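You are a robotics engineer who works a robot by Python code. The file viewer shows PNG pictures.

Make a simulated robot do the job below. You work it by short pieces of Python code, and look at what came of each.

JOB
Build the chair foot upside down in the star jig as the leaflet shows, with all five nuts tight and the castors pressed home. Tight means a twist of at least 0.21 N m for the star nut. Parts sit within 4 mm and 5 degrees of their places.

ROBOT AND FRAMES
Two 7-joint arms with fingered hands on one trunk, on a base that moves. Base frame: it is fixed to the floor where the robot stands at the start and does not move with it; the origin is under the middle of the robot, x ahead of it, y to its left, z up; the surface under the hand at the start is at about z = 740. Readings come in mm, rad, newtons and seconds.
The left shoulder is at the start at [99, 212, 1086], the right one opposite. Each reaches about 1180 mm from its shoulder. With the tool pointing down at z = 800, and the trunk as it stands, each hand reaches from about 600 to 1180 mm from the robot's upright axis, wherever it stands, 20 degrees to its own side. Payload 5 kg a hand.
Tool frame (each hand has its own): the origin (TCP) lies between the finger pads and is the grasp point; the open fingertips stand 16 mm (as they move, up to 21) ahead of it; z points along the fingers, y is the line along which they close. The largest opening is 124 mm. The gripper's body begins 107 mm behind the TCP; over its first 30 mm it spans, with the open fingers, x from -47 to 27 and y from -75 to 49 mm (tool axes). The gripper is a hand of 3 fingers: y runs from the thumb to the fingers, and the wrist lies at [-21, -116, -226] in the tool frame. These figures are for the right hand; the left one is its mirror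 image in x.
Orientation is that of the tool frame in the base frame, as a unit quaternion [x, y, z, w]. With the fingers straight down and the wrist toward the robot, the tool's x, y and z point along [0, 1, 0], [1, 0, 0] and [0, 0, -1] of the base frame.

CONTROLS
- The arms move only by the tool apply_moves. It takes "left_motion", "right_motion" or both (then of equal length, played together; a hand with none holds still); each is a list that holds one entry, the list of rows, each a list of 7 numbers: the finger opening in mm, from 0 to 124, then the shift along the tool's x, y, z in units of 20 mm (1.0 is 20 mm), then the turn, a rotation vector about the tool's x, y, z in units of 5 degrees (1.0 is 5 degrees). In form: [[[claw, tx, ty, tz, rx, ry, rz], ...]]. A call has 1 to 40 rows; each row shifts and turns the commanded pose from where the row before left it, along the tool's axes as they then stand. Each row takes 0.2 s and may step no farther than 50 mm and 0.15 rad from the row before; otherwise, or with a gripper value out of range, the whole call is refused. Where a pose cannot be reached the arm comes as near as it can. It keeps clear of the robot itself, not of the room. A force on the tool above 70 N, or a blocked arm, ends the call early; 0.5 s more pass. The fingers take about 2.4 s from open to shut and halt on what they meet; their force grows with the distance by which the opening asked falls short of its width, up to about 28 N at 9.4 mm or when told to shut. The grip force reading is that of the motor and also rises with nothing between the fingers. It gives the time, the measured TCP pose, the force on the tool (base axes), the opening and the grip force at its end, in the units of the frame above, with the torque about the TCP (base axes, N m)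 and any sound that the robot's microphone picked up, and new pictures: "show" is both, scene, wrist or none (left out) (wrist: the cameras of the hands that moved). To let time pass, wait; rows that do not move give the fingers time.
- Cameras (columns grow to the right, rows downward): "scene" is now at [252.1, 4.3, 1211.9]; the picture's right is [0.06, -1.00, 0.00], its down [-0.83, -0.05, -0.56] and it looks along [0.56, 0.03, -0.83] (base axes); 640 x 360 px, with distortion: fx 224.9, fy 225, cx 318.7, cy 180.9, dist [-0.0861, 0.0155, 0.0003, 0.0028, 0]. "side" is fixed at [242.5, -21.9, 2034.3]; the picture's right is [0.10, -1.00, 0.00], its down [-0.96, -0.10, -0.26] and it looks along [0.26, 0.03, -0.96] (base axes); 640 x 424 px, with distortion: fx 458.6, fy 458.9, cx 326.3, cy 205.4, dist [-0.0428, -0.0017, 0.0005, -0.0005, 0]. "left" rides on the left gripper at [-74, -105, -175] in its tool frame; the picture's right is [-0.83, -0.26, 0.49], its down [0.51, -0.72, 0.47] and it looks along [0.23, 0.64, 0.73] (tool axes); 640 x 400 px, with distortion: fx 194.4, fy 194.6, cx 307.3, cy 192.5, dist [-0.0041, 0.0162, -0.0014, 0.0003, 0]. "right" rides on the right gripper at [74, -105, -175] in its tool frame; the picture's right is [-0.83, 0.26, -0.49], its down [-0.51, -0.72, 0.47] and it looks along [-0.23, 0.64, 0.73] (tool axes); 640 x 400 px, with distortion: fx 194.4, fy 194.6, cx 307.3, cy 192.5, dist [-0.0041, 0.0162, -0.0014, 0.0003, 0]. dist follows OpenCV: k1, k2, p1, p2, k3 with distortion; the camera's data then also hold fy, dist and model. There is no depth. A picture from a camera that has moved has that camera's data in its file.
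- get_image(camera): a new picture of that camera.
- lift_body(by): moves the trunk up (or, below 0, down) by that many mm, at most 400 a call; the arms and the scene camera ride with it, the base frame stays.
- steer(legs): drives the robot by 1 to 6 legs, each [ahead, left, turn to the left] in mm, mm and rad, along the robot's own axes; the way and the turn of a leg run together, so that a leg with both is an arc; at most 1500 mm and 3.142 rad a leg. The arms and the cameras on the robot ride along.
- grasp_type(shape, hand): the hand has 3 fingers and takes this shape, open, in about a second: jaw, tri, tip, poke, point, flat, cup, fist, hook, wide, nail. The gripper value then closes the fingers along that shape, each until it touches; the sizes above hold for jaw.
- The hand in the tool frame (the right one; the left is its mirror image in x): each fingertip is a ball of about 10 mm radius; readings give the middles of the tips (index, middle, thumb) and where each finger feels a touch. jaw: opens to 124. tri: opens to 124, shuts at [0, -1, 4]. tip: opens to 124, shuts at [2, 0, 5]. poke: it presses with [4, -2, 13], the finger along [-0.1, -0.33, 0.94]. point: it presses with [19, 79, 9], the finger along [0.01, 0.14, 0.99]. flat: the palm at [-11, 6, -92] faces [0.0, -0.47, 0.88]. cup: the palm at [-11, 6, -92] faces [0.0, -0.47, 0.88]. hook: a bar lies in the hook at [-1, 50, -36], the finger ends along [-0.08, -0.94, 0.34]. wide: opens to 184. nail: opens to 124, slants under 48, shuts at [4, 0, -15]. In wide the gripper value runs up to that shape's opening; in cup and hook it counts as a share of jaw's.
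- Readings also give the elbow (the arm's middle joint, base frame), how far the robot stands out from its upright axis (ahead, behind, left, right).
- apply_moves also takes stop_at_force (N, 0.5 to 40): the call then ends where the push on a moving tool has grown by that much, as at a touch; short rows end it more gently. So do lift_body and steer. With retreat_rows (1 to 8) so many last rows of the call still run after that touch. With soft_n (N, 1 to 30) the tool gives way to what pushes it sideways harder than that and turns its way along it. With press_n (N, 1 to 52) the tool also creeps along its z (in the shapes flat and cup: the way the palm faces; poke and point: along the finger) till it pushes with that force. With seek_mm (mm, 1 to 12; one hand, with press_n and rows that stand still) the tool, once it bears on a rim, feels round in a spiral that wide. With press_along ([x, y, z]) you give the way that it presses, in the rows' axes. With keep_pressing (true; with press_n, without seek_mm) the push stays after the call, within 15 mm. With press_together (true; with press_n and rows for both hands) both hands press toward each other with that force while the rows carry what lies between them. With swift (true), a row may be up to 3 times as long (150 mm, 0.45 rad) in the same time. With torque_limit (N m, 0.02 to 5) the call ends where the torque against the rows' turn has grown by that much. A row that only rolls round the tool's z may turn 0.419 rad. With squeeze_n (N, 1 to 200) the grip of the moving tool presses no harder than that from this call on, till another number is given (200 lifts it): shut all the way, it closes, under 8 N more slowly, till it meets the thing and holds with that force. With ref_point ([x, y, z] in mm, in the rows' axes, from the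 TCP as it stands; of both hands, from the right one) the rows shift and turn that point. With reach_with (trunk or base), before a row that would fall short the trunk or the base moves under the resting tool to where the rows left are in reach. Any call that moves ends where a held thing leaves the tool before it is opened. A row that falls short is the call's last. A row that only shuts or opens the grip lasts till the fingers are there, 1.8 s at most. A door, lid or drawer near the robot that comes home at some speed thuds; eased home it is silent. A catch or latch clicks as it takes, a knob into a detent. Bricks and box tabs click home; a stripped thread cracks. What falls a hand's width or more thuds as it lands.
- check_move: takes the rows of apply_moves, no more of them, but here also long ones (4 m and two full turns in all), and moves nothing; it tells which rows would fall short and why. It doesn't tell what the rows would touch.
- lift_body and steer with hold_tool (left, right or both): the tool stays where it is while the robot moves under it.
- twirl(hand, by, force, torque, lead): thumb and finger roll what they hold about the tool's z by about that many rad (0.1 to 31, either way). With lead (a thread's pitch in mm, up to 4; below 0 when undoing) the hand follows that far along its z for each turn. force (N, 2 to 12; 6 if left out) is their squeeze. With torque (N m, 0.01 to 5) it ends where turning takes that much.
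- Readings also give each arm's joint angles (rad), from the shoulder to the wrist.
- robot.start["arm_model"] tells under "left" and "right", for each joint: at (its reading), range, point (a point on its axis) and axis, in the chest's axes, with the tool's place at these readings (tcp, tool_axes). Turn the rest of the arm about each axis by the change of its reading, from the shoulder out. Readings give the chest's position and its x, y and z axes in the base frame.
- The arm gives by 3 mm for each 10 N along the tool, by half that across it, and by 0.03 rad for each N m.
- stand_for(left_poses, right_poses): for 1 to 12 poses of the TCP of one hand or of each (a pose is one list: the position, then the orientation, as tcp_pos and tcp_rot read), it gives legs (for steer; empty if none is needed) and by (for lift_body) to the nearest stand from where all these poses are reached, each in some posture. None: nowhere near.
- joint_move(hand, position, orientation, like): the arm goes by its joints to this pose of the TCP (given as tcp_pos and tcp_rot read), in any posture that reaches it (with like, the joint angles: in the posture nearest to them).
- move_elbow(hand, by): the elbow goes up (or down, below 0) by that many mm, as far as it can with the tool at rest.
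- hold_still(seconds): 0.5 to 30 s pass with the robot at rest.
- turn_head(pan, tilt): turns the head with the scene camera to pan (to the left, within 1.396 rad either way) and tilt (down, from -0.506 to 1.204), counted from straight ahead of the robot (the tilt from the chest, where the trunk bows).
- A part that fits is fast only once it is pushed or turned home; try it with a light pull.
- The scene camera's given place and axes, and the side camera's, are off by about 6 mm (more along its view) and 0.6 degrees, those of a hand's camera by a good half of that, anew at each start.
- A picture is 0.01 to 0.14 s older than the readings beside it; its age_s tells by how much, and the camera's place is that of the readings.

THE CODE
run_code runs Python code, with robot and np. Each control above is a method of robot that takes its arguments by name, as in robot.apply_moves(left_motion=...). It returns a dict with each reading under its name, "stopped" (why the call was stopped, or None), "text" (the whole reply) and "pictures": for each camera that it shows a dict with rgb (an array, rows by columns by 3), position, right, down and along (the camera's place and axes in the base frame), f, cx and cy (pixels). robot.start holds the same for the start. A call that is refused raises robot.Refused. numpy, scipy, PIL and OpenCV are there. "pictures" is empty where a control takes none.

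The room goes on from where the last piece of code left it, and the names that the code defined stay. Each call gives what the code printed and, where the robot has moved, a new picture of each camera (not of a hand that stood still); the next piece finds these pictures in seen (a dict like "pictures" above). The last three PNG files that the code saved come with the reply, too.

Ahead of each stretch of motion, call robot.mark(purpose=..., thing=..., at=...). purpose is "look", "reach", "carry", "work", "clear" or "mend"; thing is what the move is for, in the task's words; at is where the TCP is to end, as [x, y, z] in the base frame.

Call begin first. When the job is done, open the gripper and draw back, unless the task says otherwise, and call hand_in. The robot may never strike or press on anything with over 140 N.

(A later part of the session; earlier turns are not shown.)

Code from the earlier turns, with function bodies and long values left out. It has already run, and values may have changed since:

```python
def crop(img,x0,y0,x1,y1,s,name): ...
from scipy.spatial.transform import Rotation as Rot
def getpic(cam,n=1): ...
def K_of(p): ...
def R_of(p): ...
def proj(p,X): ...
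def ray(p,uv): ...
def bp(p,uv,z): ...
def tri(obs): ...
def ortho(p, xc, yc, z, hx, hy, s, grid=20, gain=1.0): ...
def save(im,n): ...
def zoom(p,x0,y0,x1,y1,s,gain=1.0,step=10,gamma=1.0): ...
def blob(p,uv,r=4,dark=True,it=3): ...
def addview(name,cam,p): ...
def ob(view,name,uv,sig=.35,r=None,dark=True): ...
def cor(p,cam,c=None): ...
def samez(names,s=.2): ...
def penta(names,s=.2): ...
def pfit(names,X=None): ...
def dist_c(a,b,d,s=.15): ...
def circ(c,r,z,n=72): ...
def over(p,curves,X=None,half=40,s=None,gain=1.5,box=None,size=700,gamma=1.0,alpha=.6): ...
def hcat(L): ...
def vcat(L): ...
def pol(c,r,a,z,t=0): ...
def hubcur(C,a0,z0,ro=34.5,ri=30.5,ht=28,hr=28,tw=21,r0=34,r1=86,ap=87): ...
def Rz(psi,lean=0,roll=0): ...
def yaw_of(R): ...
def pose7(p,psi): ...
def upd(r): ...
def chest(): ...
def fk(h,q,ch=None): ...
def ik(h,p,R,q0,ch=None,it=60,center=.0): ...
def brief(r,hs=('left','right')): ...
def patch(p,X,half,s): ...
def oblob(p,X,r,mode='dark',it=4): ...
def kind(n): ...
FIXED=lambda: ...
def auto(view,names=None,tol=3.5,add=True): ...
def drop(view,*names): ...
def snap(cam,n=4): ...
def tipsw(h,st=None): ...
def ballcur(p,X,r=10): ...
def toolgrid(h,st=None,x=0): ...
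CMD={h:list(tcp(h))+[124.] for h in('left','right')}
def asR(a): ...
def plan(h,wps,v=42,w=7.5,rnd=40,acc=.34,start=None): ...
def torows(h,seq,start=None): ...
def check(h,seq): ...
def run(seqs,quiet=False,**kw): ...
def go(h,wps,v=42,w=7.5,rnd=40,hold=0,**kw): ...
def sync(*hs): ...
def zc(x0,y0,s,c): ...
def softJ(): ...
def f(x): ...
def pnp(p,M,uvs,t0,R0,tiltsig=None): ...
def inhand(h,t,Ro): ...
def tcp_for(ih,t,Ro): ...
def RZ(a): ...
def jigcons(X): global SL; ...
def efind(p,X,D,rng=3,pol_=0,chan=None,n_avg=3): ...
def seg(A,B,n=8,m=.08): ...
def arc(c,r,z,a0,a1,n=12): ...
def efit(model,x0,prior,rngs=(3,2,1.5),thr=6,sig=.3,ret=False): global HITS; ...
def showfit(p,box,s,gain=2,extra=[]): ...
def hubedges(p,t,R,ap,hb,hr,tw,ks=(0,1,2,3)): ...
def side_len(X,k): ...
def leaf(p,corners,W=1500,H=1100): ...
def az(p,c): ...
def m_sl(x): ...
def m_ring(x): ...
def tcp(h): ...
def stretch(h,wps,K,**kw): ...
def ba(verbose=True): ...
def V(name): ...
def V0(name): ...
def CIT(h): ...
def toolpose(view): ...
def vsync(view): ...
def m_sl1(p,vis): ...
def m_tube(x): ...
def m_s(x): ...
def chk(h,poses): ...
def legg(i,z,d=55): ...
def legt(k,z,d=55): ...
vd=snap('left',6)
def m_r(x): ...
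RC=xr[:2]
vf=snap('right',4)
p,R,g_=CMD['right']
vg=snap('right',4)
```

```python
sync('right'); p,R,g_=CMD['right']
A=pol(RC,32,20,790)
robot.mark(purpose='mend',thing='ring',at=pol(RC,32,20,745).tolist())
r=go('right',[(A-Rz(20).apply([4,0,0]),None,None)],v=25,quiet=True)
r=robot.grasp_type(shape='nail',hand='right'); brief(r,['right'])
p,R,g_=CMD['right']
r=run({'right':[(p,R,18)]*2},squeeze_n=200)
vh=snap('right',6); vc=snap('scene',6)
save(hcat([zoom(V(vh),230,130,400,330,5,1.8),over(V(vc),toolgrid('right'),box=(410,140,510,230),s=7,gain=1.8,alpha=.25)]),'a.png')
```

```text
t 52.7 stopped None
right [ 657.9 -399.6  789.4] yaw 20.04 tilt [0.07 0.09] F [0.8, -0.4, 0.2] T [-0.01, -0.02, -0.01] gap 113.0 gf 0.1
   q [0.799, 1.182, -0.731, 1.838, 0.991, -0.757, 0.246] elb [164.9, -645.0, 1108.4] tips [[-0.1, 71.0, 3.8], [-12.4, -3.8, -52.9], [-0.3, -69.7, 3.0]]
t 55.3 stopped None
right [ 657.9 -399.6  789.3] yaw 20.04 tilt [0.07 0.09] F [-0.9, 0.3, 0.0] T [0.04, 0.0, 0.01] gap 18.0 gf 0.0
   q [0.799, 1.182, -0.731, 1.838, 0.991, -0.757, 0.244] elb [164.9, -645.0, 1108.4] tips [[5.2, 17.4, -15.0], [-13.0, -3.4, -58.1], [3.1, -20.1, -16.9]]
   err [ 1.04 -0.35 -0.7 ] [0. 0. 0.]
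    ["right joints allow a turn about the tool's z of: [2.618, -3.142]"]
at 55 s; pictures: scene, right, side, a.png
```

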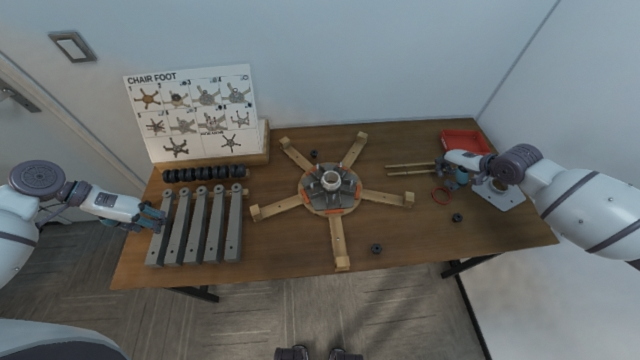

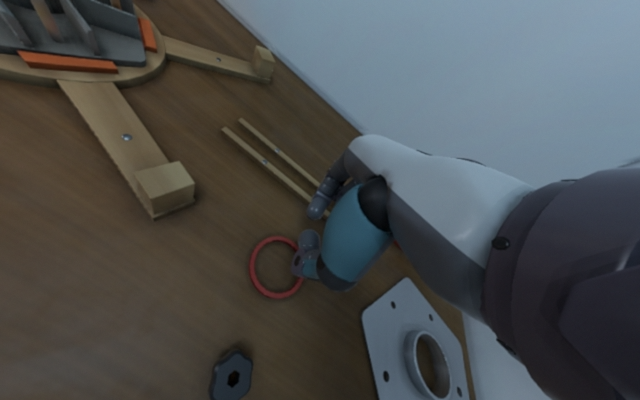

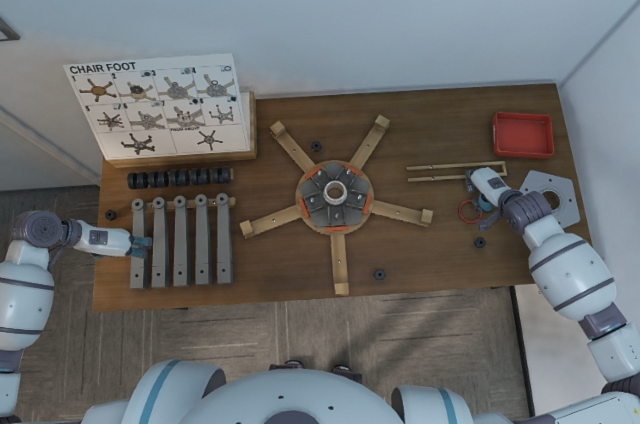

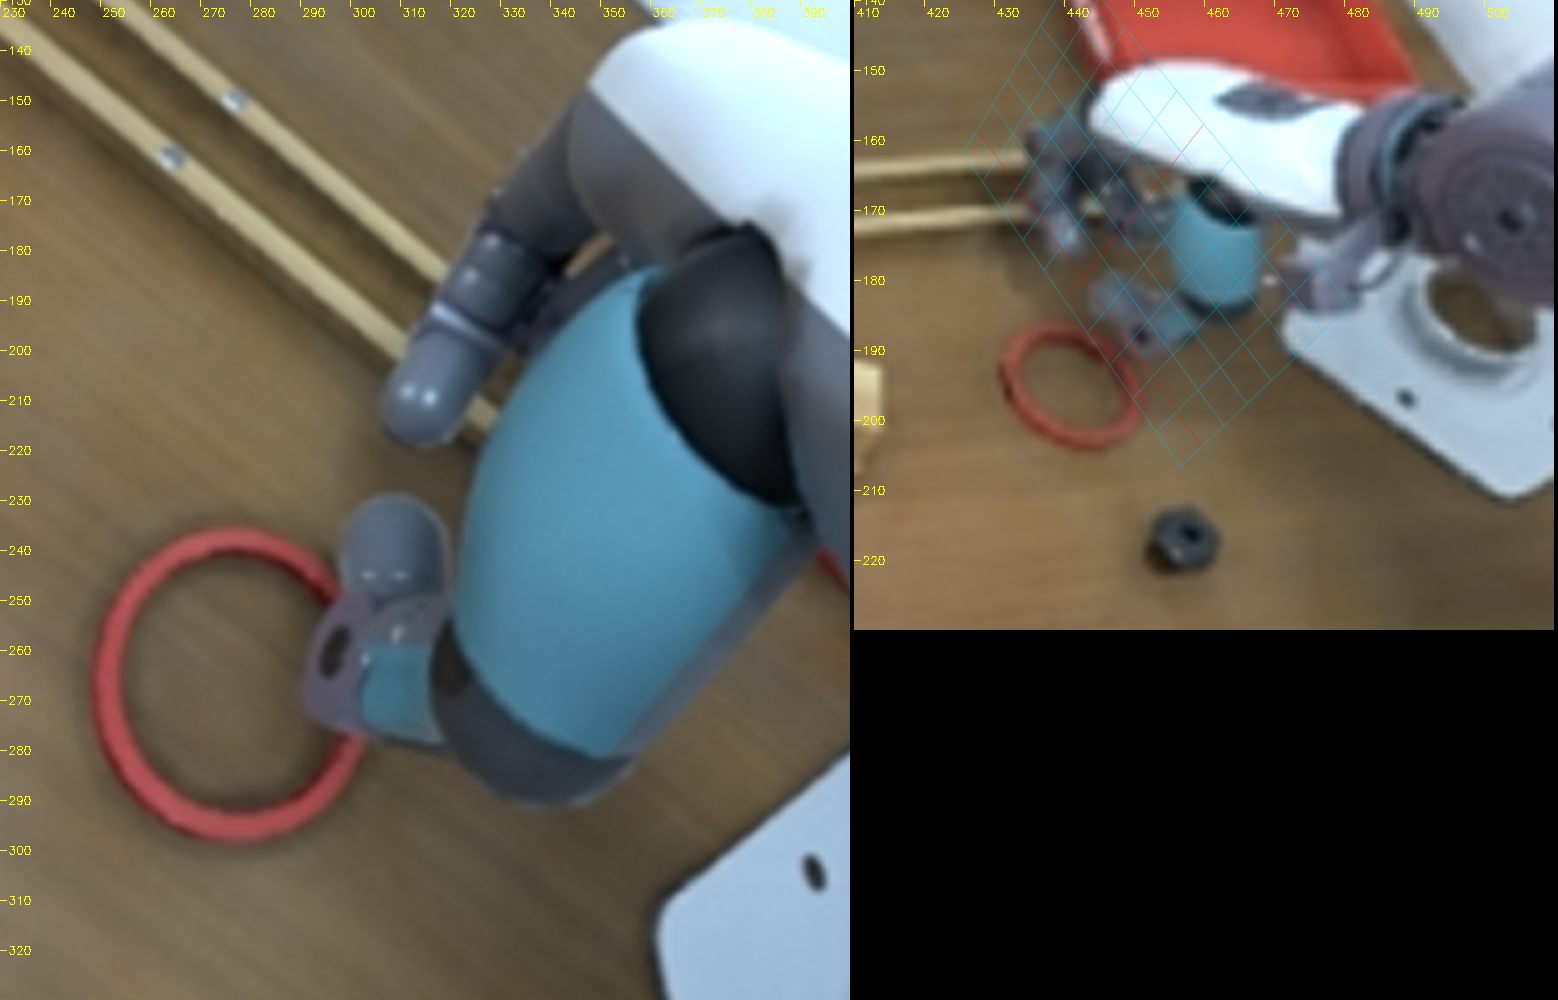

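```python
auto(vh,['J1','J2','P0','P1','P3','P4','NE'],tol=5); ba([vh])
pr=V(vh)
def m_r(x,lo=30,hi=250,z=741.8):
    return [(pr,*arc(x,r_,z,lo,hi,30),dict(chan=(1,-1.2,0))) for r_ in x[2:4]]
xr=efit(m_r,[*RC,35.3,28.7],[4,4,3,3],(3,1.5,1.2),thr=4); RC=xr[:2]
save(showfit(pr,(240,225,320,305),9,1.8),'b.png')
vsync(vh)
A=pol(RC,32,20,741)-Rz(20).apply([4.1,-1.3,0])
r=go('right',[(A,20,18)],v=16)
p,R,g_=CMD['right']
r=run({'right':[(p,R,18)]*3},press_n=3)
vi=snap('right',4)
save(zoom(V(vi),260,180,360,310,8,1.8),'a.png')
```

```text
right25 rms 0.06 dpos(base) [-0.4 -0.3 -0.1] [ 0.4 -1.9 -0.9] []
scene [-1.2  1.5  5.1] [ 0.37 -0.18 -0.43]
side [ 0.3 -0.8 -2.6] [ 0.2  -0.02  0.01]
left [ 1.1  0.  -1.2] [-0.03 -0.2   0.06]
right [-0.7  1.4 -4. ] [-0.   -0.02 -0.12]
cost 118.7
efit n 60 med 0.20 out 0 x [ 624.75 -407.27   35.21   29.01] sd [0.12 0.1  0.11 0.11]
vsync [-1.8 -1.2  0.7] [-0.1  -0.02 -0.02]
t 57.2 stopped None
right [ 657.1 -398.   740.2] yaw 20.04 tilt [0.07 0.09] F [0.6, 0.4, 0.2] T [0.0, -0.03, -0.04] gap 17.9 gf 0.0
   q [0.768, 1.127, -0.75, 1.77, 0.946, -0.705, 0.225] elb [164.2, -630.4, 1084.1] tips [[5.3, 19.9, -15.4], [-13.0, -3.4, -58.1], [3.6, -19.6, -16.8]]
   err [-0.34  1.73 -0.8 ] [ 0.09 -0.07  0.04]
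    ["right joints allow a turn about the tool's z of: [1.92, -3.142]"]
t 58.1 stopped None
right [ 657.2 -397.4  737.1] yaw 20.04 tilt [0.07 0.09] F [0.0, -0.6, -0.8] T [0.01, 0.04, -0.04] gap 17.9 gf 0.0
   q [0.764, 1.124, -0.752, 1.765, 0.944, -0.702, 0.223] elb [165.0, -632.1, 1081.0] tips [[5.3, 19.9, -15.4], [-13.0, -3.4, -58.1], [3.6, -19.6, -16.8]]
   err [-0.24  2.33 -3.9 ] [ 0.09 -0.07  0.04]
    ["right joints allow a turn about the tool's z of: [1.92, -3.142]"]
at 58 s; pictures: scene, right, side, b.png, a.png
```

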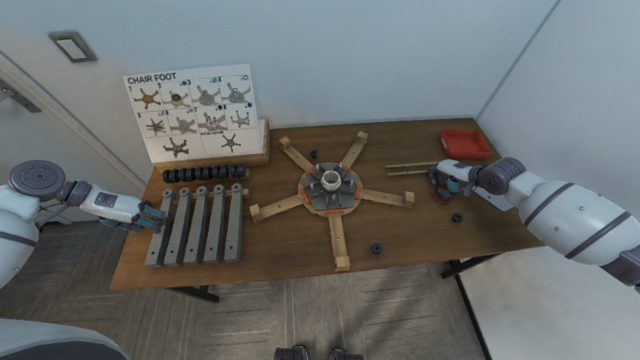

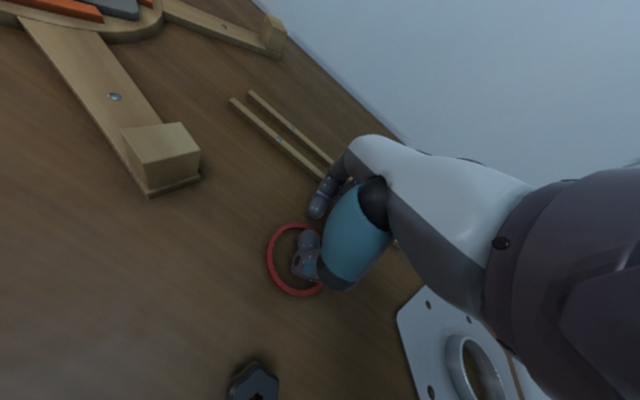

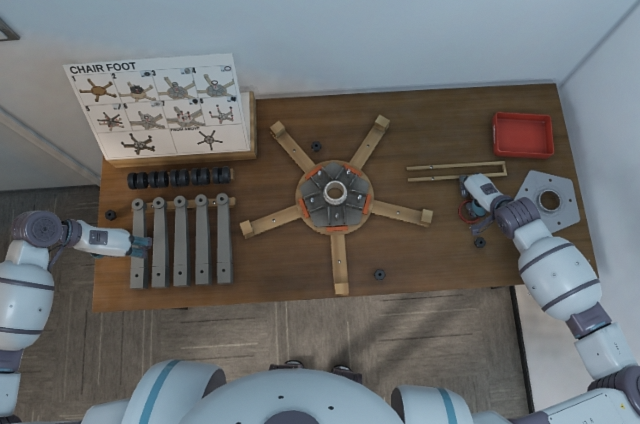

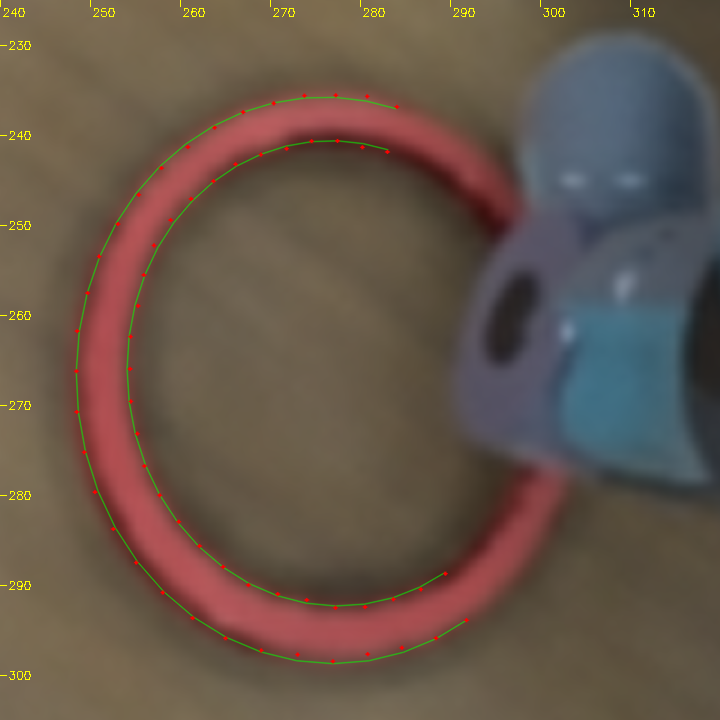

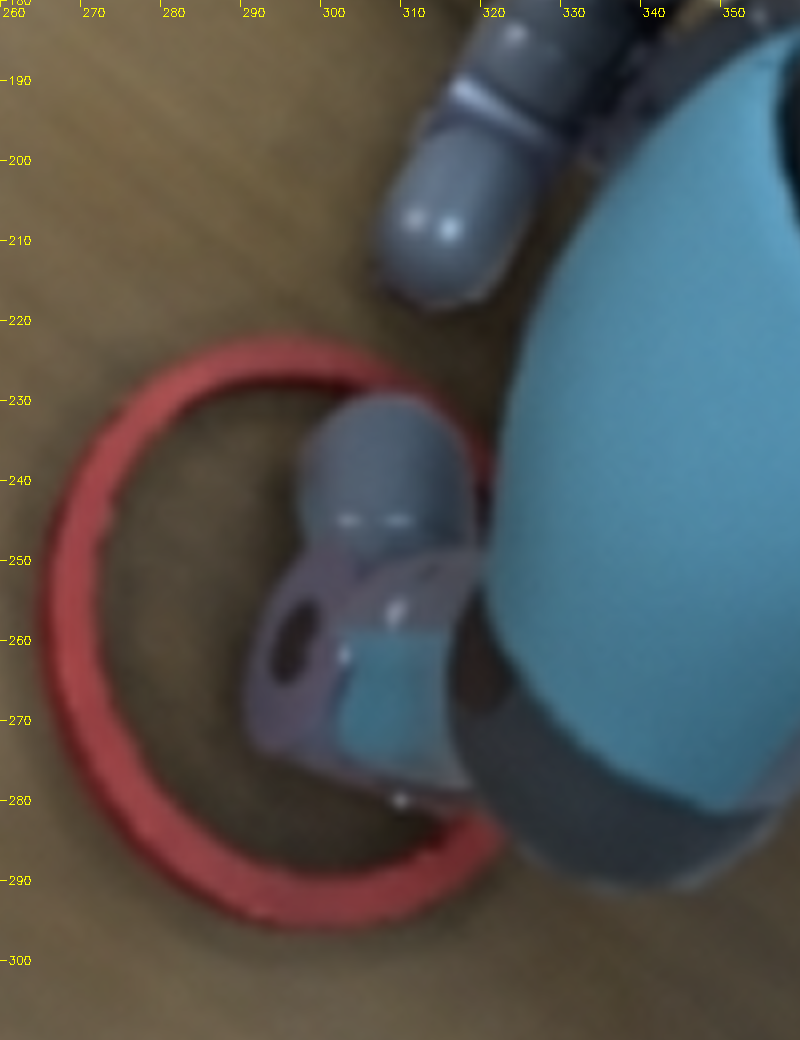

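```python
pr=V(vi)
xr2=efit(lambda x:m_r(x,45,225),[*RC,35.2,29],[4,4,.3,.3],(3,1.5,1.2),thr=4)
tp,tR=toolpose(vi); cl=tR.inv().apply(np.array([*xr2[:2],741.8])-tp); print('ring centre in tool',cl,'cord y',cl[1]+32)
sync('right'); p,R,g_=CMD['right']
d=R.apply([0,np.clip(cl[1]+32+.3,-3,3),0])
r=run({'right':[(p+d,R,18)]*7},press_n=3)
```

```text
efit n 60 med 0.24 out 0 x [ 624.98 -405.96   35.02   28.76] sd [0.13 0.12 0.11 0.12]
ring centre in tool [  3.52414643 -33.49702587  -4.84371784] cord y -1.4970258706647996
t 60.1 stopped None
right [ 657.4 -398.1  734.6] yaw 19.95 tilt [ 0.41 -0.01] F [0.6, 0.7, 5.4] T [0.07, -0.07, -0.02] gap 17.4 gf 0.1
   q [0.761, 1.122, -0.752, 1.763, 0.942, -0.693, 0.223] elb [167.0, -633.6, 1081.9] tips [[5.1, 17.8, -13.5], [-13.0, -3.4, -58.1], [2.9, -20.8, -16.2]]
   err [ 1.32 -0.29 -2.5 ] [-0.1  -0.35 -0.09]
    ['right_touch: [[9.7, 13.4, -5.2], -, -]', "right joints allow a turn about the tool's z of: [1.92, -3.142]"]
at 60 s; pictures: scene, side
```

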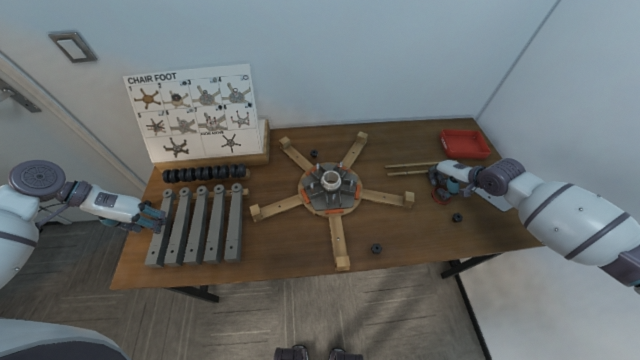

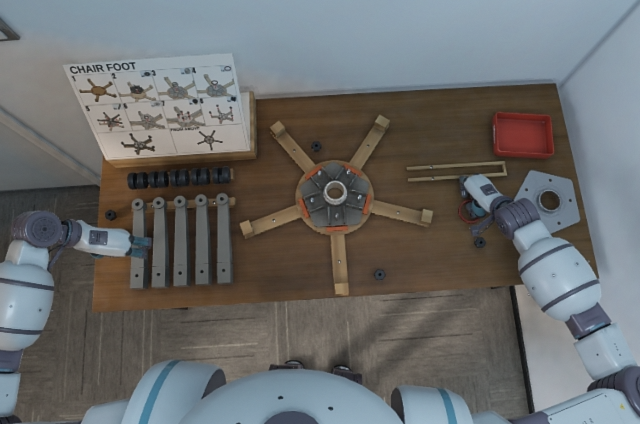

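```python
sync('right'); p,R,g_=CMD['right']
r=run({'right':[(p,R,0)]*4},press_n=3,squeeze_n=5)
vi=snap('right',4)
save(zoom(V(vi),260,180,360,310,8,1.8),'a.png')
```

```text
t 62.0 stopped None
right [ 657.4 -398.1  734.5] yaw 19.95 tilt [0.16 0.03] F [0.8, 0.2, 2.8] T [0.05, -0.03, 0.01] gap 0.0 gf 4.8
   q [0.761, 1.122, -0.752, 1.761, 0.944, -0.696, 0.222] elb [165.1, -632.6, 1081.2] tips [[5.9, 8.3, -13.7], [-12.9, -4.8, -66.3], [2.9, -12.9, -15.4]]
   err [ 0.   0.  -0.1] [0.04 0.25 0.  ]
    ['right_touch: [[4.7, 1.8, -6.6], -, [1.3, -4.5, -8.2]]', "right joints allow a turn about the tool's z of: [1.92, -3.142]"]
at 62 s; pictures: scene, right, side, a.png
```

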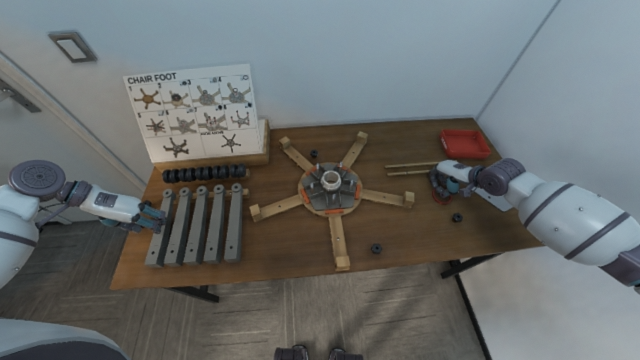

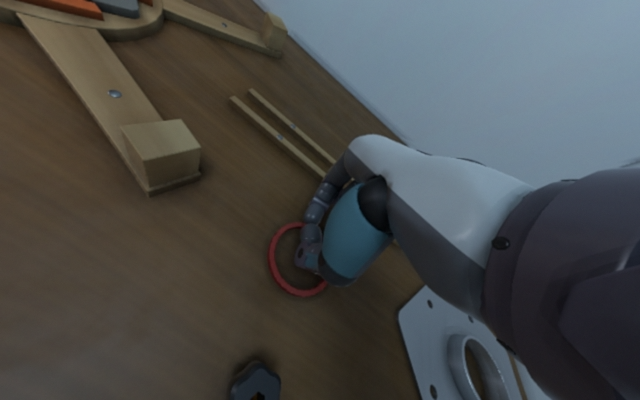

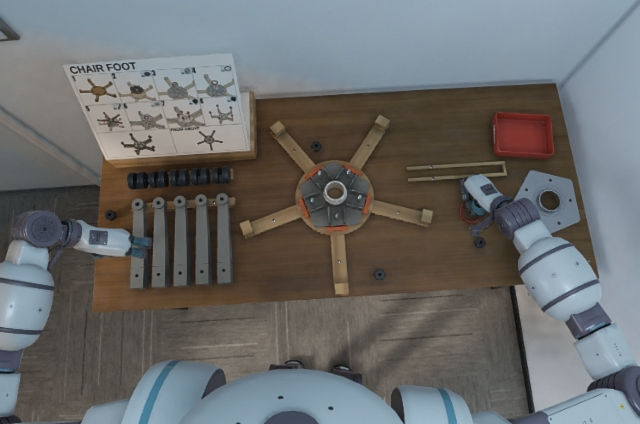

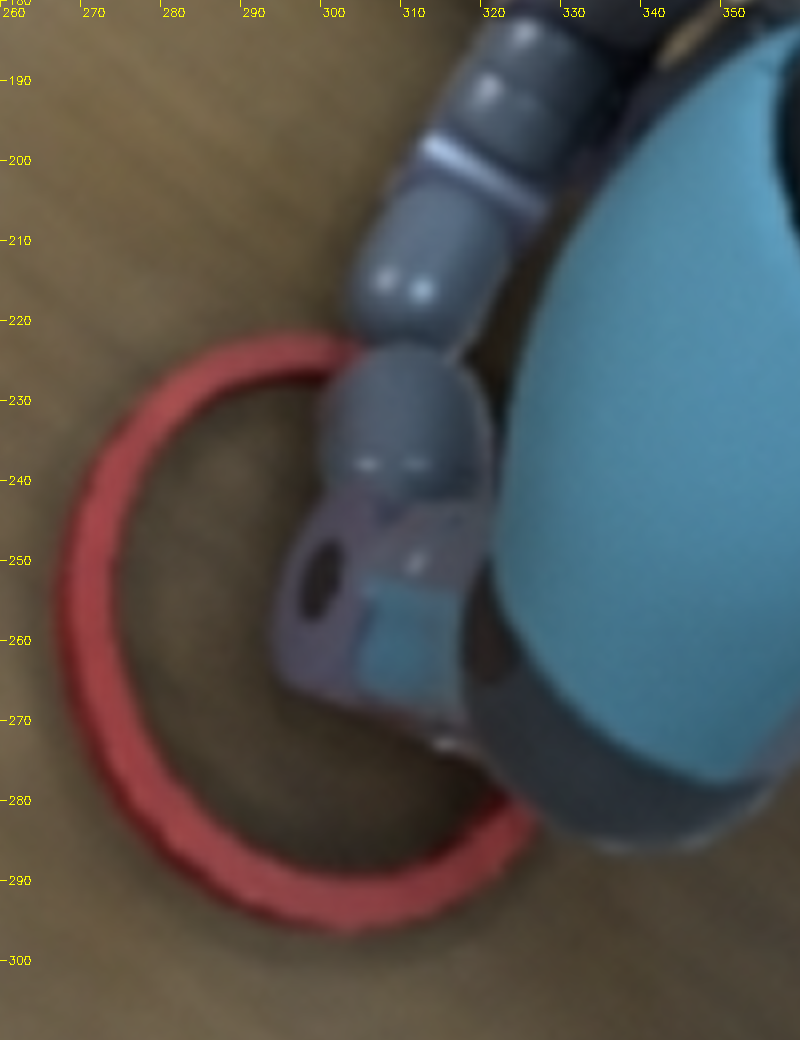

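```python
sync('right'); p,R,g_=CMD['right']
robot.mark(purpose='carry',thing='ring',at=[650,15,805])
r=run({'right':[(p+[0,0,z],R,0) for z in(4,12,20,28,36,42)]})
vj=snap('right',6); vc=snap('scene',6)
save(hcat([zoom(V(vj),250,180,360,320,7,1.8),over(V(vc),[],box=(410,140,510,230),s=7,gain=1.8,alpha=.25)]),'a.png')
```

```text
t 63.7 stopped None
right [ 657.3 -399.3  777.1] yaw 19.95 tilt [ 0.19 -0.13] F [-0.7, -0.7, -0.4] T [0.03, 0.01, -0.01] gap 0.0 gf 5.0
   q [0.784, 1.164, -0.728, 1.82, 0.974, -0.747, 0.239] elb [164.3, -641.0, 1099.1] tips [[5.9, 8.3, -13.7], [-12.6, -3.7, -68.8], [2.9, -12.9, -15.4]]
   err [-0.1 -1.2  0.6] [-0.16 -0.03 -0.  ]
    ['right_touch: [[2.2, -0.6, -7.9], -, [1.7, -4.3, -7.3]]', "right joints allow a turn about the tool's z of: [2.618, -3.142]"]
at 64 s; pictures: scene, right, side, a.png
```

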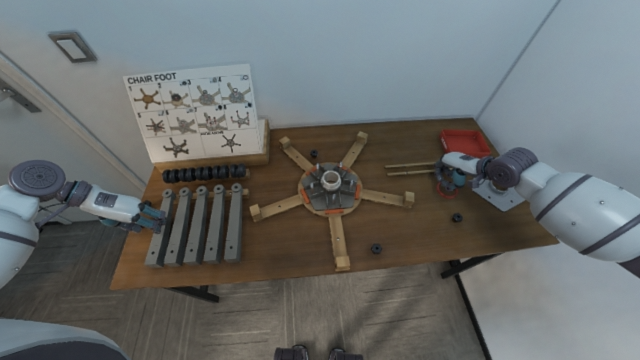

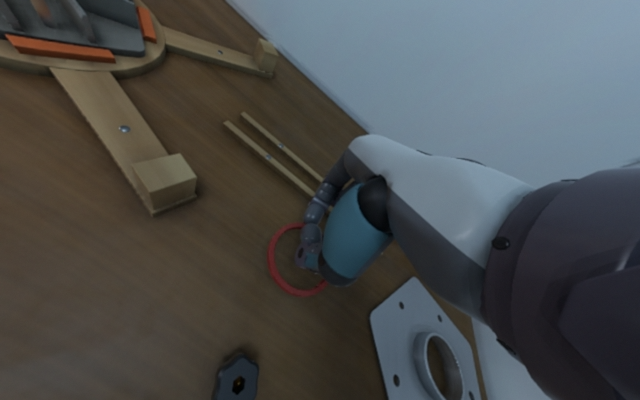

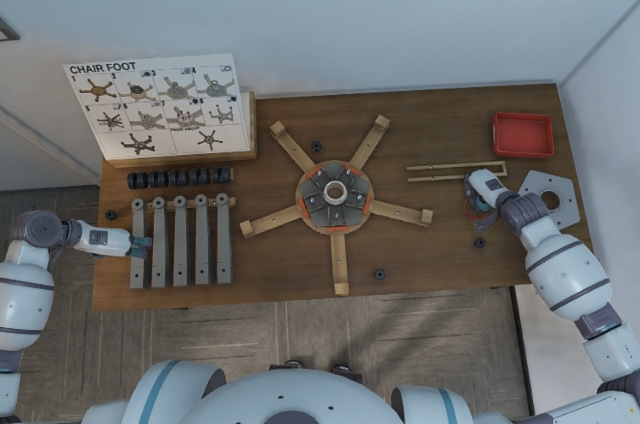

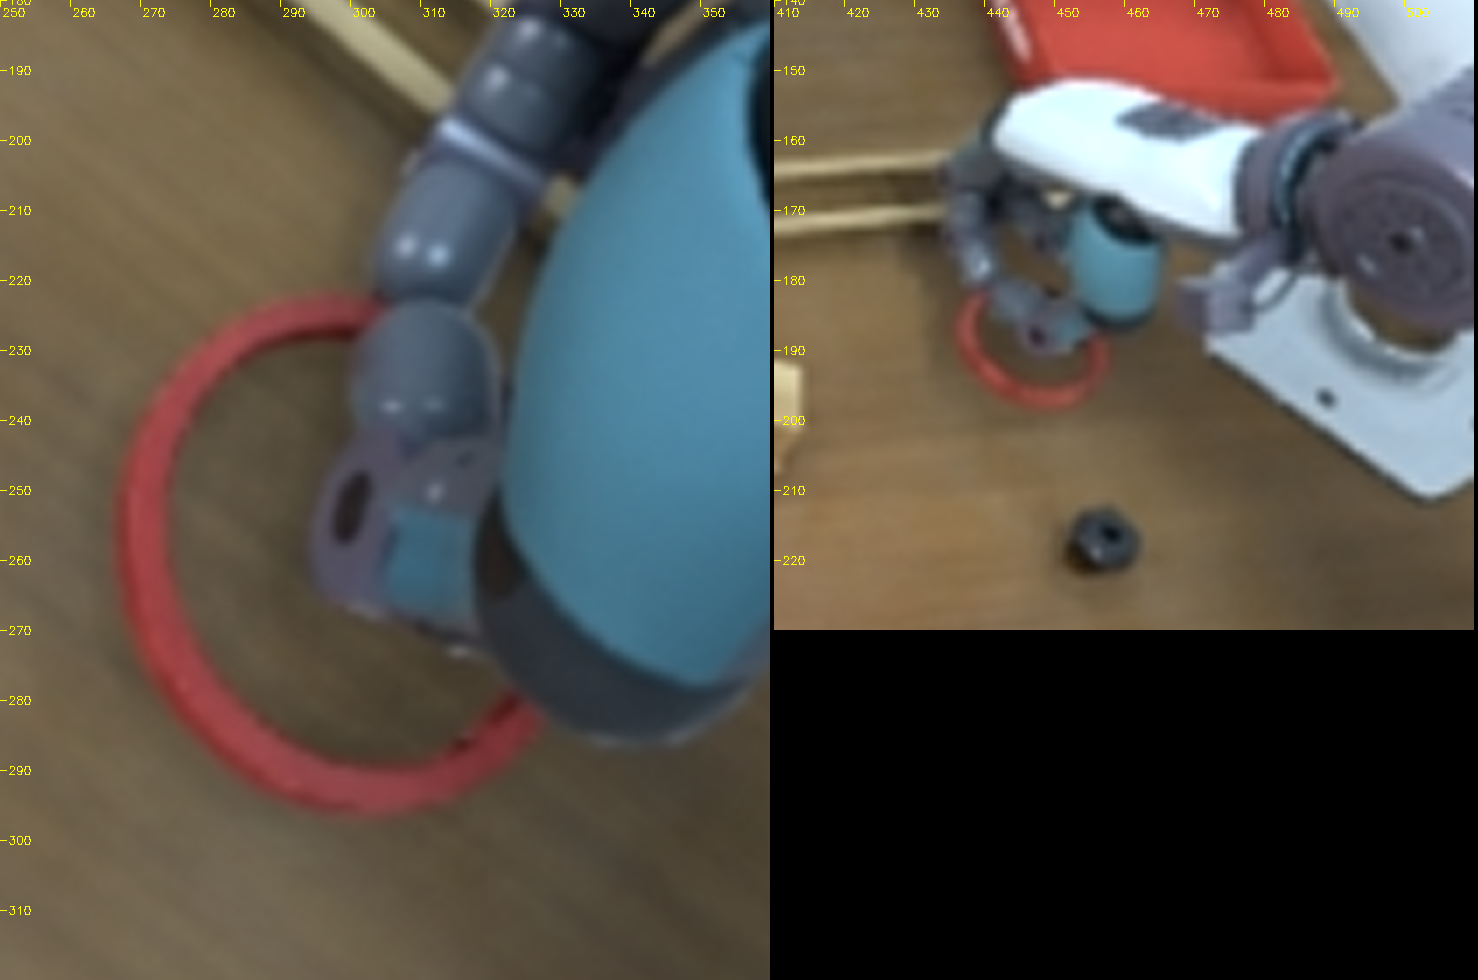

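```python
def ringfit(view,x0,lo=5,hi=-170,pinch=(2.5,-2.3,-7.5)):
    p=V(view); tp,tR=toolpose(view)
    def m(x):
        Rr=Rot.from_rotvec(np.radians([x[3],x[4],0])); L=[]
        for r_ in(35.1,29.0):
            X,D=arc([0,0],r_,0,lo,hi,30); L.append((p,tp+tR.apply(Rr.apply(X)+x[:3]),tR.apply(Rr.apply(D)),dict(chan=(1,-1.2,0))))
        return L
    x=efit(m,x0,[3,3,1.5,4,4],(3,1.5,1.2),thr=4); Rr=Rot.from_rotvec(np.radians([x[3],x[4],0]))
    print('cord at pinch',(x[:3]+Rr.apply([0,32,0])).round(1))
    return x,p,tp,tR
xi,p,tp,tR=ringfit(vj,[1.5,-34,-7.5,0,0],60,-105)
save(showfit(p,(255,210,340,305),8,1.8),'a.png')
vw=[V(vd)]
def m_top(x):
    return [(q,*arc(x,r_,x[2],a0,a1,24),{}) for q in vw for r_,a0,a1 in((29.15,-100,90),(24.77,-170,100))]
xs=efit(m_top,[627.2,-8.4,808.5],[.7,.7,3],(2,1.2)); SZ=xs.copy()
def ring_target(xi,c,psi,th):
    Rr=Rot.from_rotvec(np.radians([xi[3],xi[4],0])); R=Rz(psi,-th)*Rr.inv()
    return np.array(c)-R.apply(xi[:3]),R
c=pol(SZ,-4,9,SZ[2]+11); pt,Rt=ring_target(xi,c,9,7)
print(pt,'B z',(pt+Rt.apply(xi[:3]+[0,-32,0]))[2],'A z',(pt+Rt.apply(xi[:3]+[0,32,0]))[2])
```

```text
efit n 60 med 0.28 out 0 x [  2.13 -33.61  -9.77  -0.87  -8.04] sd [0.5  0.74 2.7  1.37 2.98]
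cord at pinch [  2.2  -1.6 -10.3]
efit n 45 med 0.05 out 0 x [627.42  -7.32 809.8 ] sd [0.44 0.11 0.66]
[657.63858299  -3.24809466 814.46787815] B z 817.3811873227613 A z 824.21336047315
at 64 s; pictures: a.png
```

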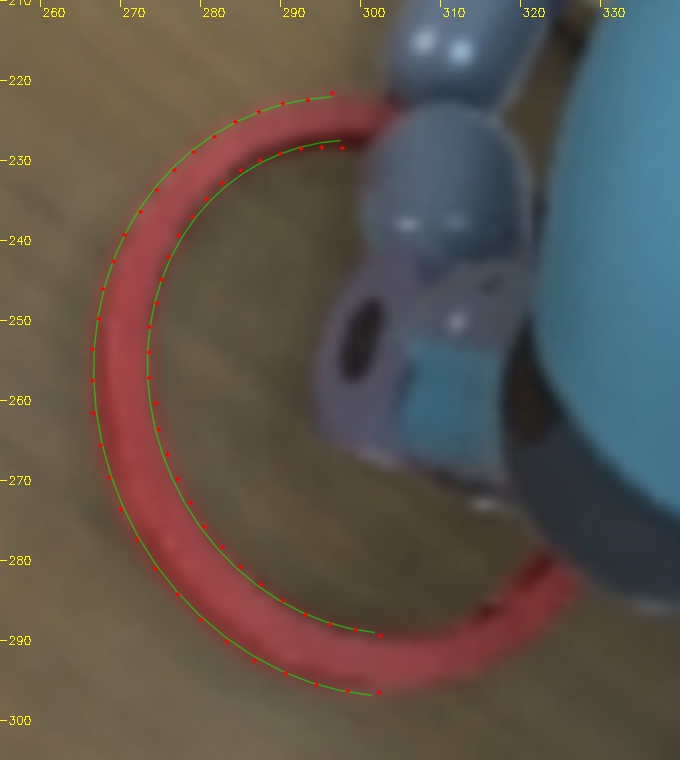

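```python
def ringfit(view,x0,pri,pinch_z=-7.5,lo=65,hi=-125):
    p=V(view); tp,tR=toolpose(view)
    def pose(x):
        Rr=Rot.from_rotvec(np.radians([x[2],x[3],0])); return np.array([x[0],x[1],pinch_z])+Rr.apply([0,-32.05,0]),Rr
    def m(x):
        c,Rr=pose(x); L=[]
        for r_ in(32.05+x[4],32.05-x[4]):
            X,D=arc([0,0],r_,0,lo,hi,30); L.append((p,tp+tR.apply(Rr.apply(X)+c),tR.apply(Rr.apply(D)),dict(chan=(1,-1.2,0))))
        return L
    x=efit(m,x0,pri,(3,1.5,1.2),thr=4); c,Rr=pose(x)
    return x,np.r_[c,x[2:4]]
x1,xi1=ringfit(vi,[1,-2,0,0,3.1],[4,4,.01,.01,.5])
x2,xi=ringfit(vj,x1,[2,.3,3,1,.1]); print(xi1,xi)
SZ=np.array([627.2,-7.9,809.0])
c=pol(SZ,-4,9,SZ[2]+11); pt,Rt=ring_target(xi,c,9,7)
print(pt,yaw_of(Rt),np.degrees(Rt.as_matrix()[:2,2]))
sync('right')
s=plan('right',[([650,-340,842],None,None,22),(pt+[0,-12,24],Rt,None),(pt,None,None,10)],v=34,rnd=[50,20]); print(len(s),check('right',s))
r=run({'right':s})
vk=snap('right',6); vc=snap('scene',6); vs=snap('side',6)
save(zoom(V(vk),170,140,410,380,5.5,1.6),'a.png')
save(auto(vk,['J0','J1','J3','J4','NA'],tol=6),'b.png')
```

```text
efit n 60 med 0.29 out 0 x [ 2.01 -1.15 -0.   -0.    3.11] sd [0.09 0.08 0.01 0.01 0.06]
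efit n 60 med 0.30 out 0 x [ 1.79 -1.11 -0.2  -4.9   3.13] sd [0.17 0.22 0.8  0.91 0.05]
[  2.01282609 -33.19792713  -7.49992726  -0.00013004  -0.00009131] [  1.78039762 -33.15825048  -7.38905422  -0.19858033  -4.90207558]
[656.82585763  -4.35946126 816.46576088] 9.008549989213334 [5.91101127 5.89332994]
19 every row is in reach
right fingertips at the last pose, as now bent (base frame): [[661.0, 2.0, 831.0], [647.0, -24.0, 882.0], [642.0, -4.0, 830.0]]
t 67.9 stopped None
right [655.9  -3.4 817.3] yaw 9.23 tilt [5.92 5.93] F [-1.0, -0.1, -0.4] T [-0.03, 0.03, 0.03] gap 0.0 gf 4.8
   q [0.888, 0.513, -0.885, 2.021, 0.204, -1.309, 0.885] elb [281.0, -424.7, 913.9] tips [[5.9, 8.3, -13.7], [-12.6, -3.7, -68.8], [2.9, -12.9, -15.4]]
   err [-0.93  0.96  0.83] [ 0.01 -0.03  0.22]
    ['right_touch: [[2.3, 0.2, -6.6], -, [2.4, -4.5, -6.6]]', "right joints allow a turn about the tool's z of: [1.745, -4.189]"]
at 68 s; pictures: scene, right, side, a.png, b.png
```

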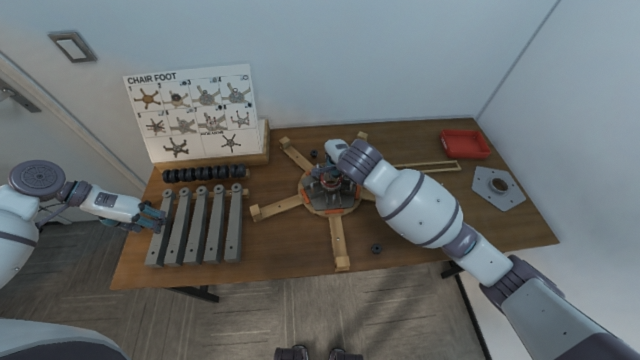

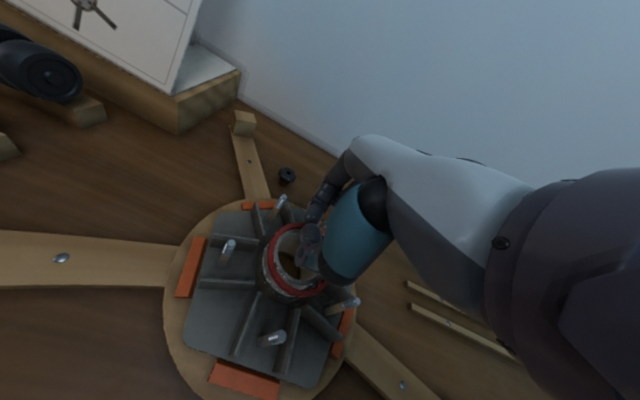

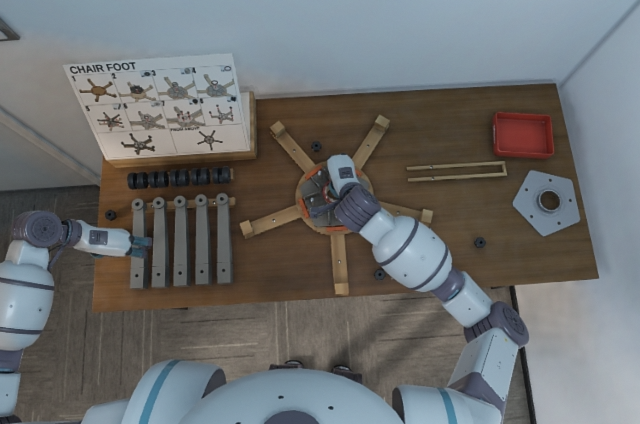

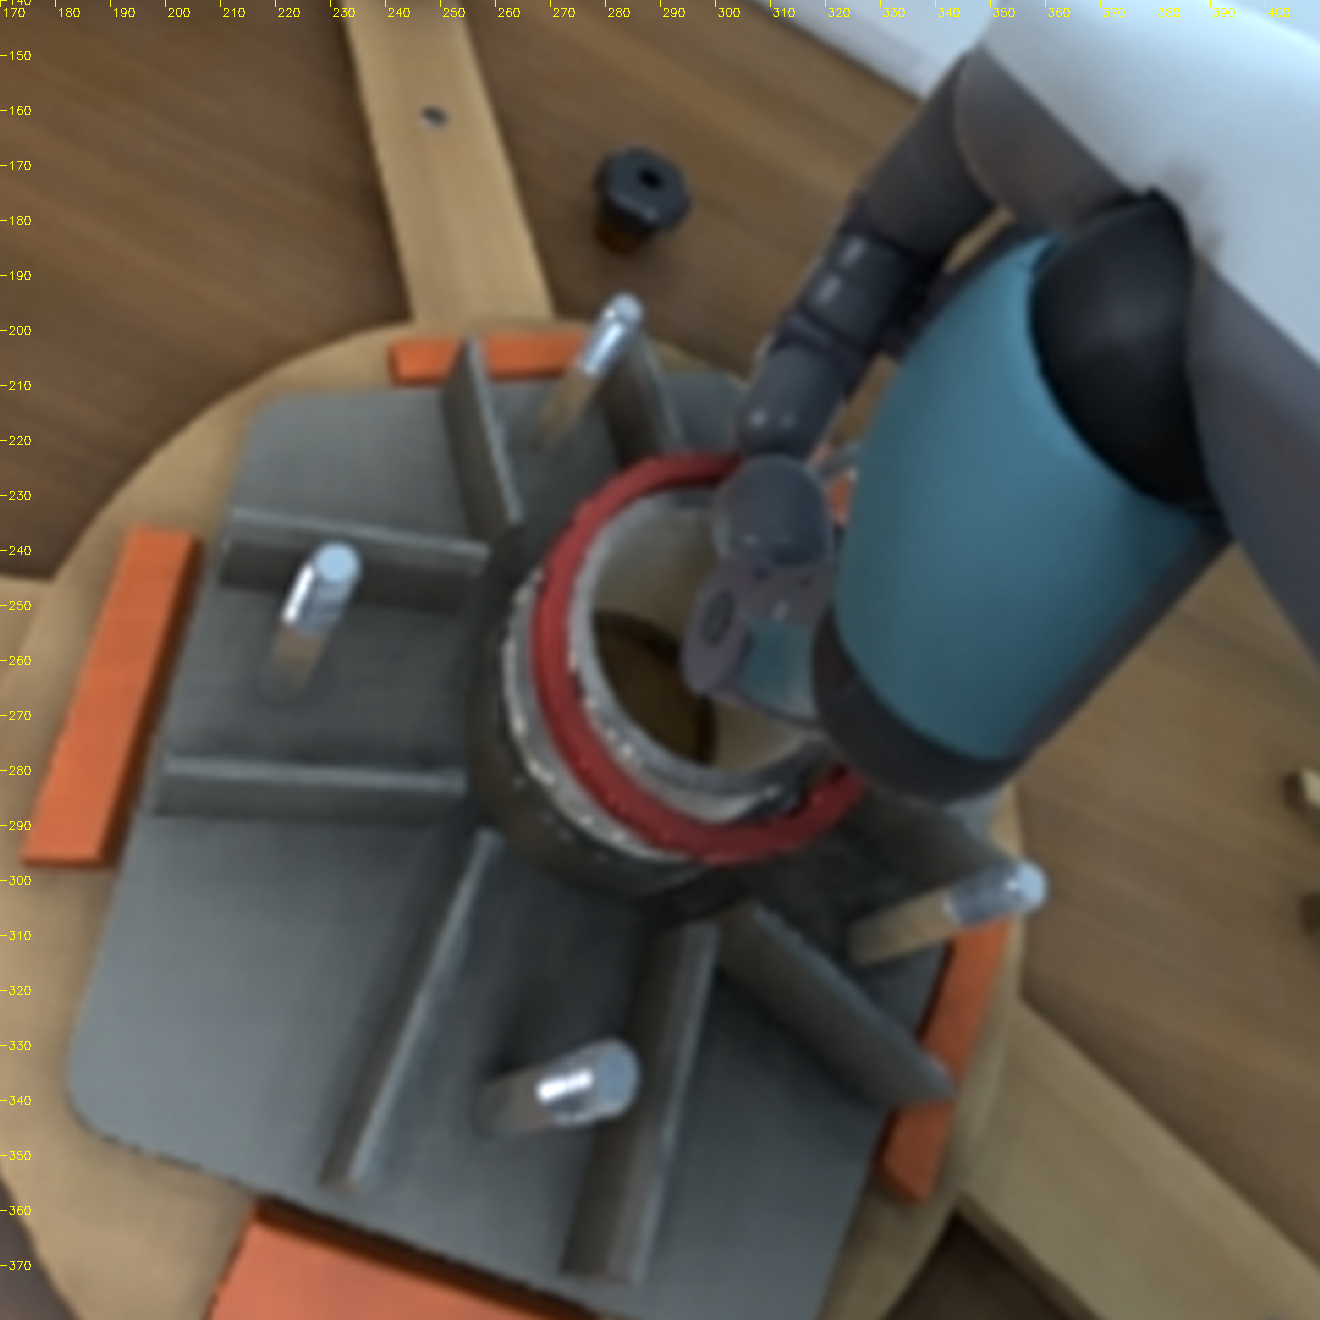

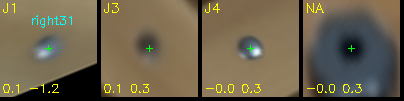

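```python
for n,c in dict(G3=(626,309),G4=(338,562),G0=(616,1073),G1=(1029,886),S4a=(131,526),S4b=(22,860),S1a=(923,1205)).items():
    ob(vk,n,zc(170,140,5.5,c),.3 if n[0]=='G' else .5)
ba([vk]); print(pfit(['G%d'%i for i in range(5)]))
x3,xi=ringfit(vk,x2,[2,.3,3,3,.1]); A=showfit(HITS[0][0],(255,210,340,305),8,1.8)
tp,tR=toolpose(vk); print('ring centre',tp+tR.apply(xi[:3]),'normal',np.degrees((tR*Rot.from_rotvec(np.radians([xi[3],xi[4],0]))).apply([0,0,1])[:2]))
q=V(vk); q2=V(vd)
def m_top(x):
    return [(q2,*arc(x,r_,x[2],a0,a1,24),{}) for r_,a0,a1 in((29.15,-100,90),(24.77,-170,100))]+[(q,*arc(x,24.77,x[2],80,215,24),{})]
xs=efit(m_top,[627.2,-8.4,808.5],[1,1,3],(2,1.2)); SZ=xs.copy()
save(hcat([A,showfit(q,(255,210,340,305),8,1.8,[(circ(SZ,29.15,SZ[2]),2)])]),'a.png')
```

```text
right31 rms 0.22 dpos(base) [-0.2 -0.3 -0.6] [ 1.4 -0.1  0.5] []
scene [-1.1  1.4  5. ] [ 0.36 -0.19 -0.43]
side [ 0.4 -0.8 -2.6] [ 0.2  -0.02  0.01]
left [ 1.   0.  -1.3] [-0.03 -0.18  0.05]
right [-0.7  1.7 -4. ] [ 0.04 -0.03 -0.11]
cost 124.5
(array([627.04,  -8.3 , 815.51]), np.float64(69.99), array([-171.03,  -99.07,  -27.03,   45.02,  116.98]))
efit n 60 med 0.28 out 1 x [ 1.83 -1.24 -1.27 -4.12  3.  ] sd [0.17 0.2  0.79 0.88 0.05]
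ring centre [621.01435267  -7.61182854 818.81434296] normal [7.89318156 2.08649021]
efit n 68 med 0.09 out 1 x [626.85  -7.22 810.56] sd [0.3  0.07 0.5 ]
at 68 s; pictures: a.png
```

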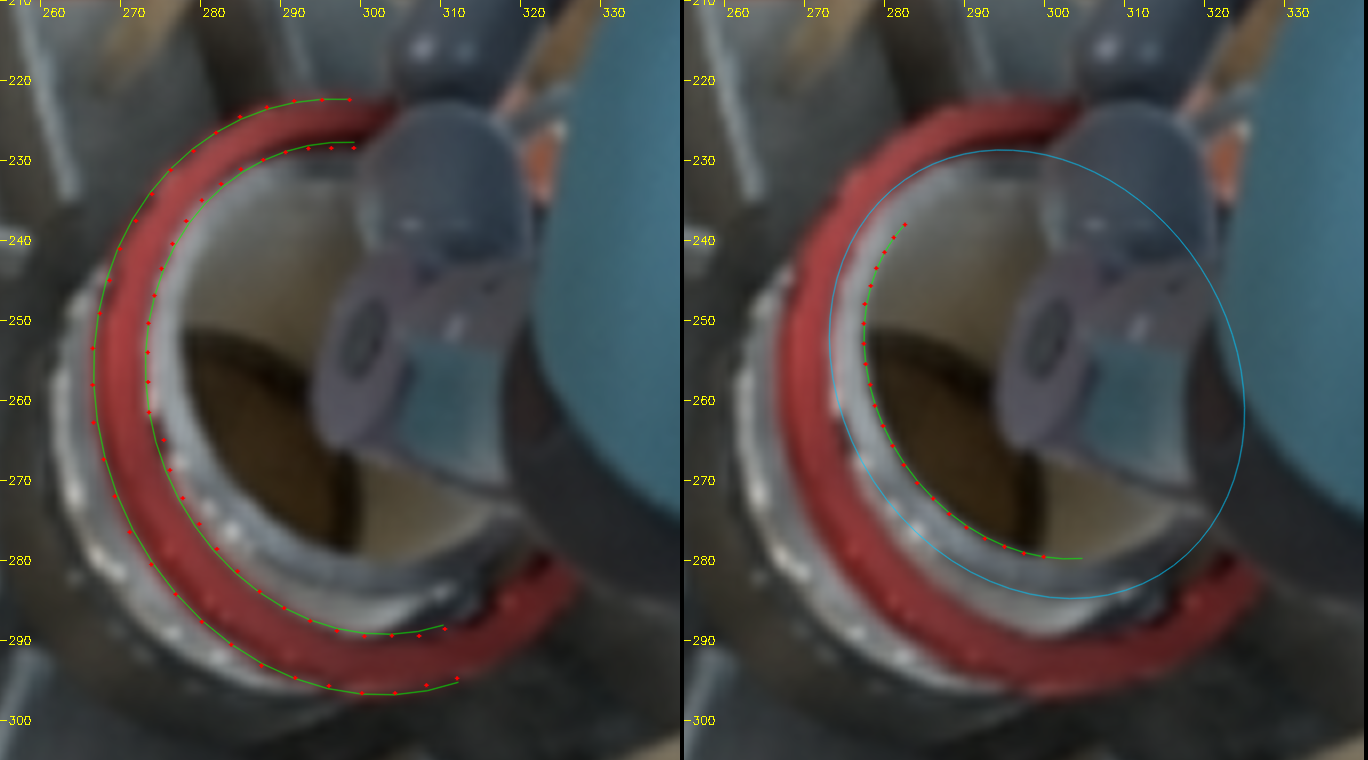

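```python
vsync(vk); p,R,g_=CMD['right']; c0=tp+tR.apply(xi[:3])
w=lambda c:p+np.array(c)-c0
r=go('right',[(w([624.3,-7.5,813.5]),None,None,2.5),(w([627,-7.2,809.5]),None,None,1.5),(w([627,-7.2,806.5]),None,None,1.2)],rnd=1,stop_at_force=2.5)
vm=snap('right',6); vc=snap('scene',6)
save(hcat([zoom(V(vm),250,205,350,310,8,1.8),over(V(vc),[],[627,-8,805],25,gain=1.6)]),'a.png')
```

```text
vsync [-1.3  0.1 -1.4] [ 0.   -0.05  0.09]
t 70.2 stopped stopped in row 9 (right hand): the force on the tool changed by as much as was asked; the commanded pose now lies on the row's line, as far along as the tool got
right [660.5  -2.6 807.3] yaw 9.23 tilt [5.92 5.93] F [0.4, 0.0, 0.9] T [-0.01, 0.02, 0.01] gap 0.0 gf 5.0
   q [0.887, 0.508, -0.885, 1.995, 0.201, -1.286, 0.878] elb [279.0, -420.6, 912.7] tips [[5.9, 8.3, -13.7], [-12.6, -3.7, -68.8], [3.4, -12.3, -17.0]]
   err [-0.12  0.32  3.68] [-0.    0.05 -0.09]
    ['right_touch: [[2.0, 1.2, -7.5], -, [0.8, -5.9, -7.0]]', "right joints allow a turn about the tool's z of: [1.745, -4.189]", "stopped in row 9 (right hand): the force on the tool changed by as much as was asked; the commanded pose now lies on the row's line, as far along as the tool got"]
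at 70 s; pictures: scene, right, side, a.png
```

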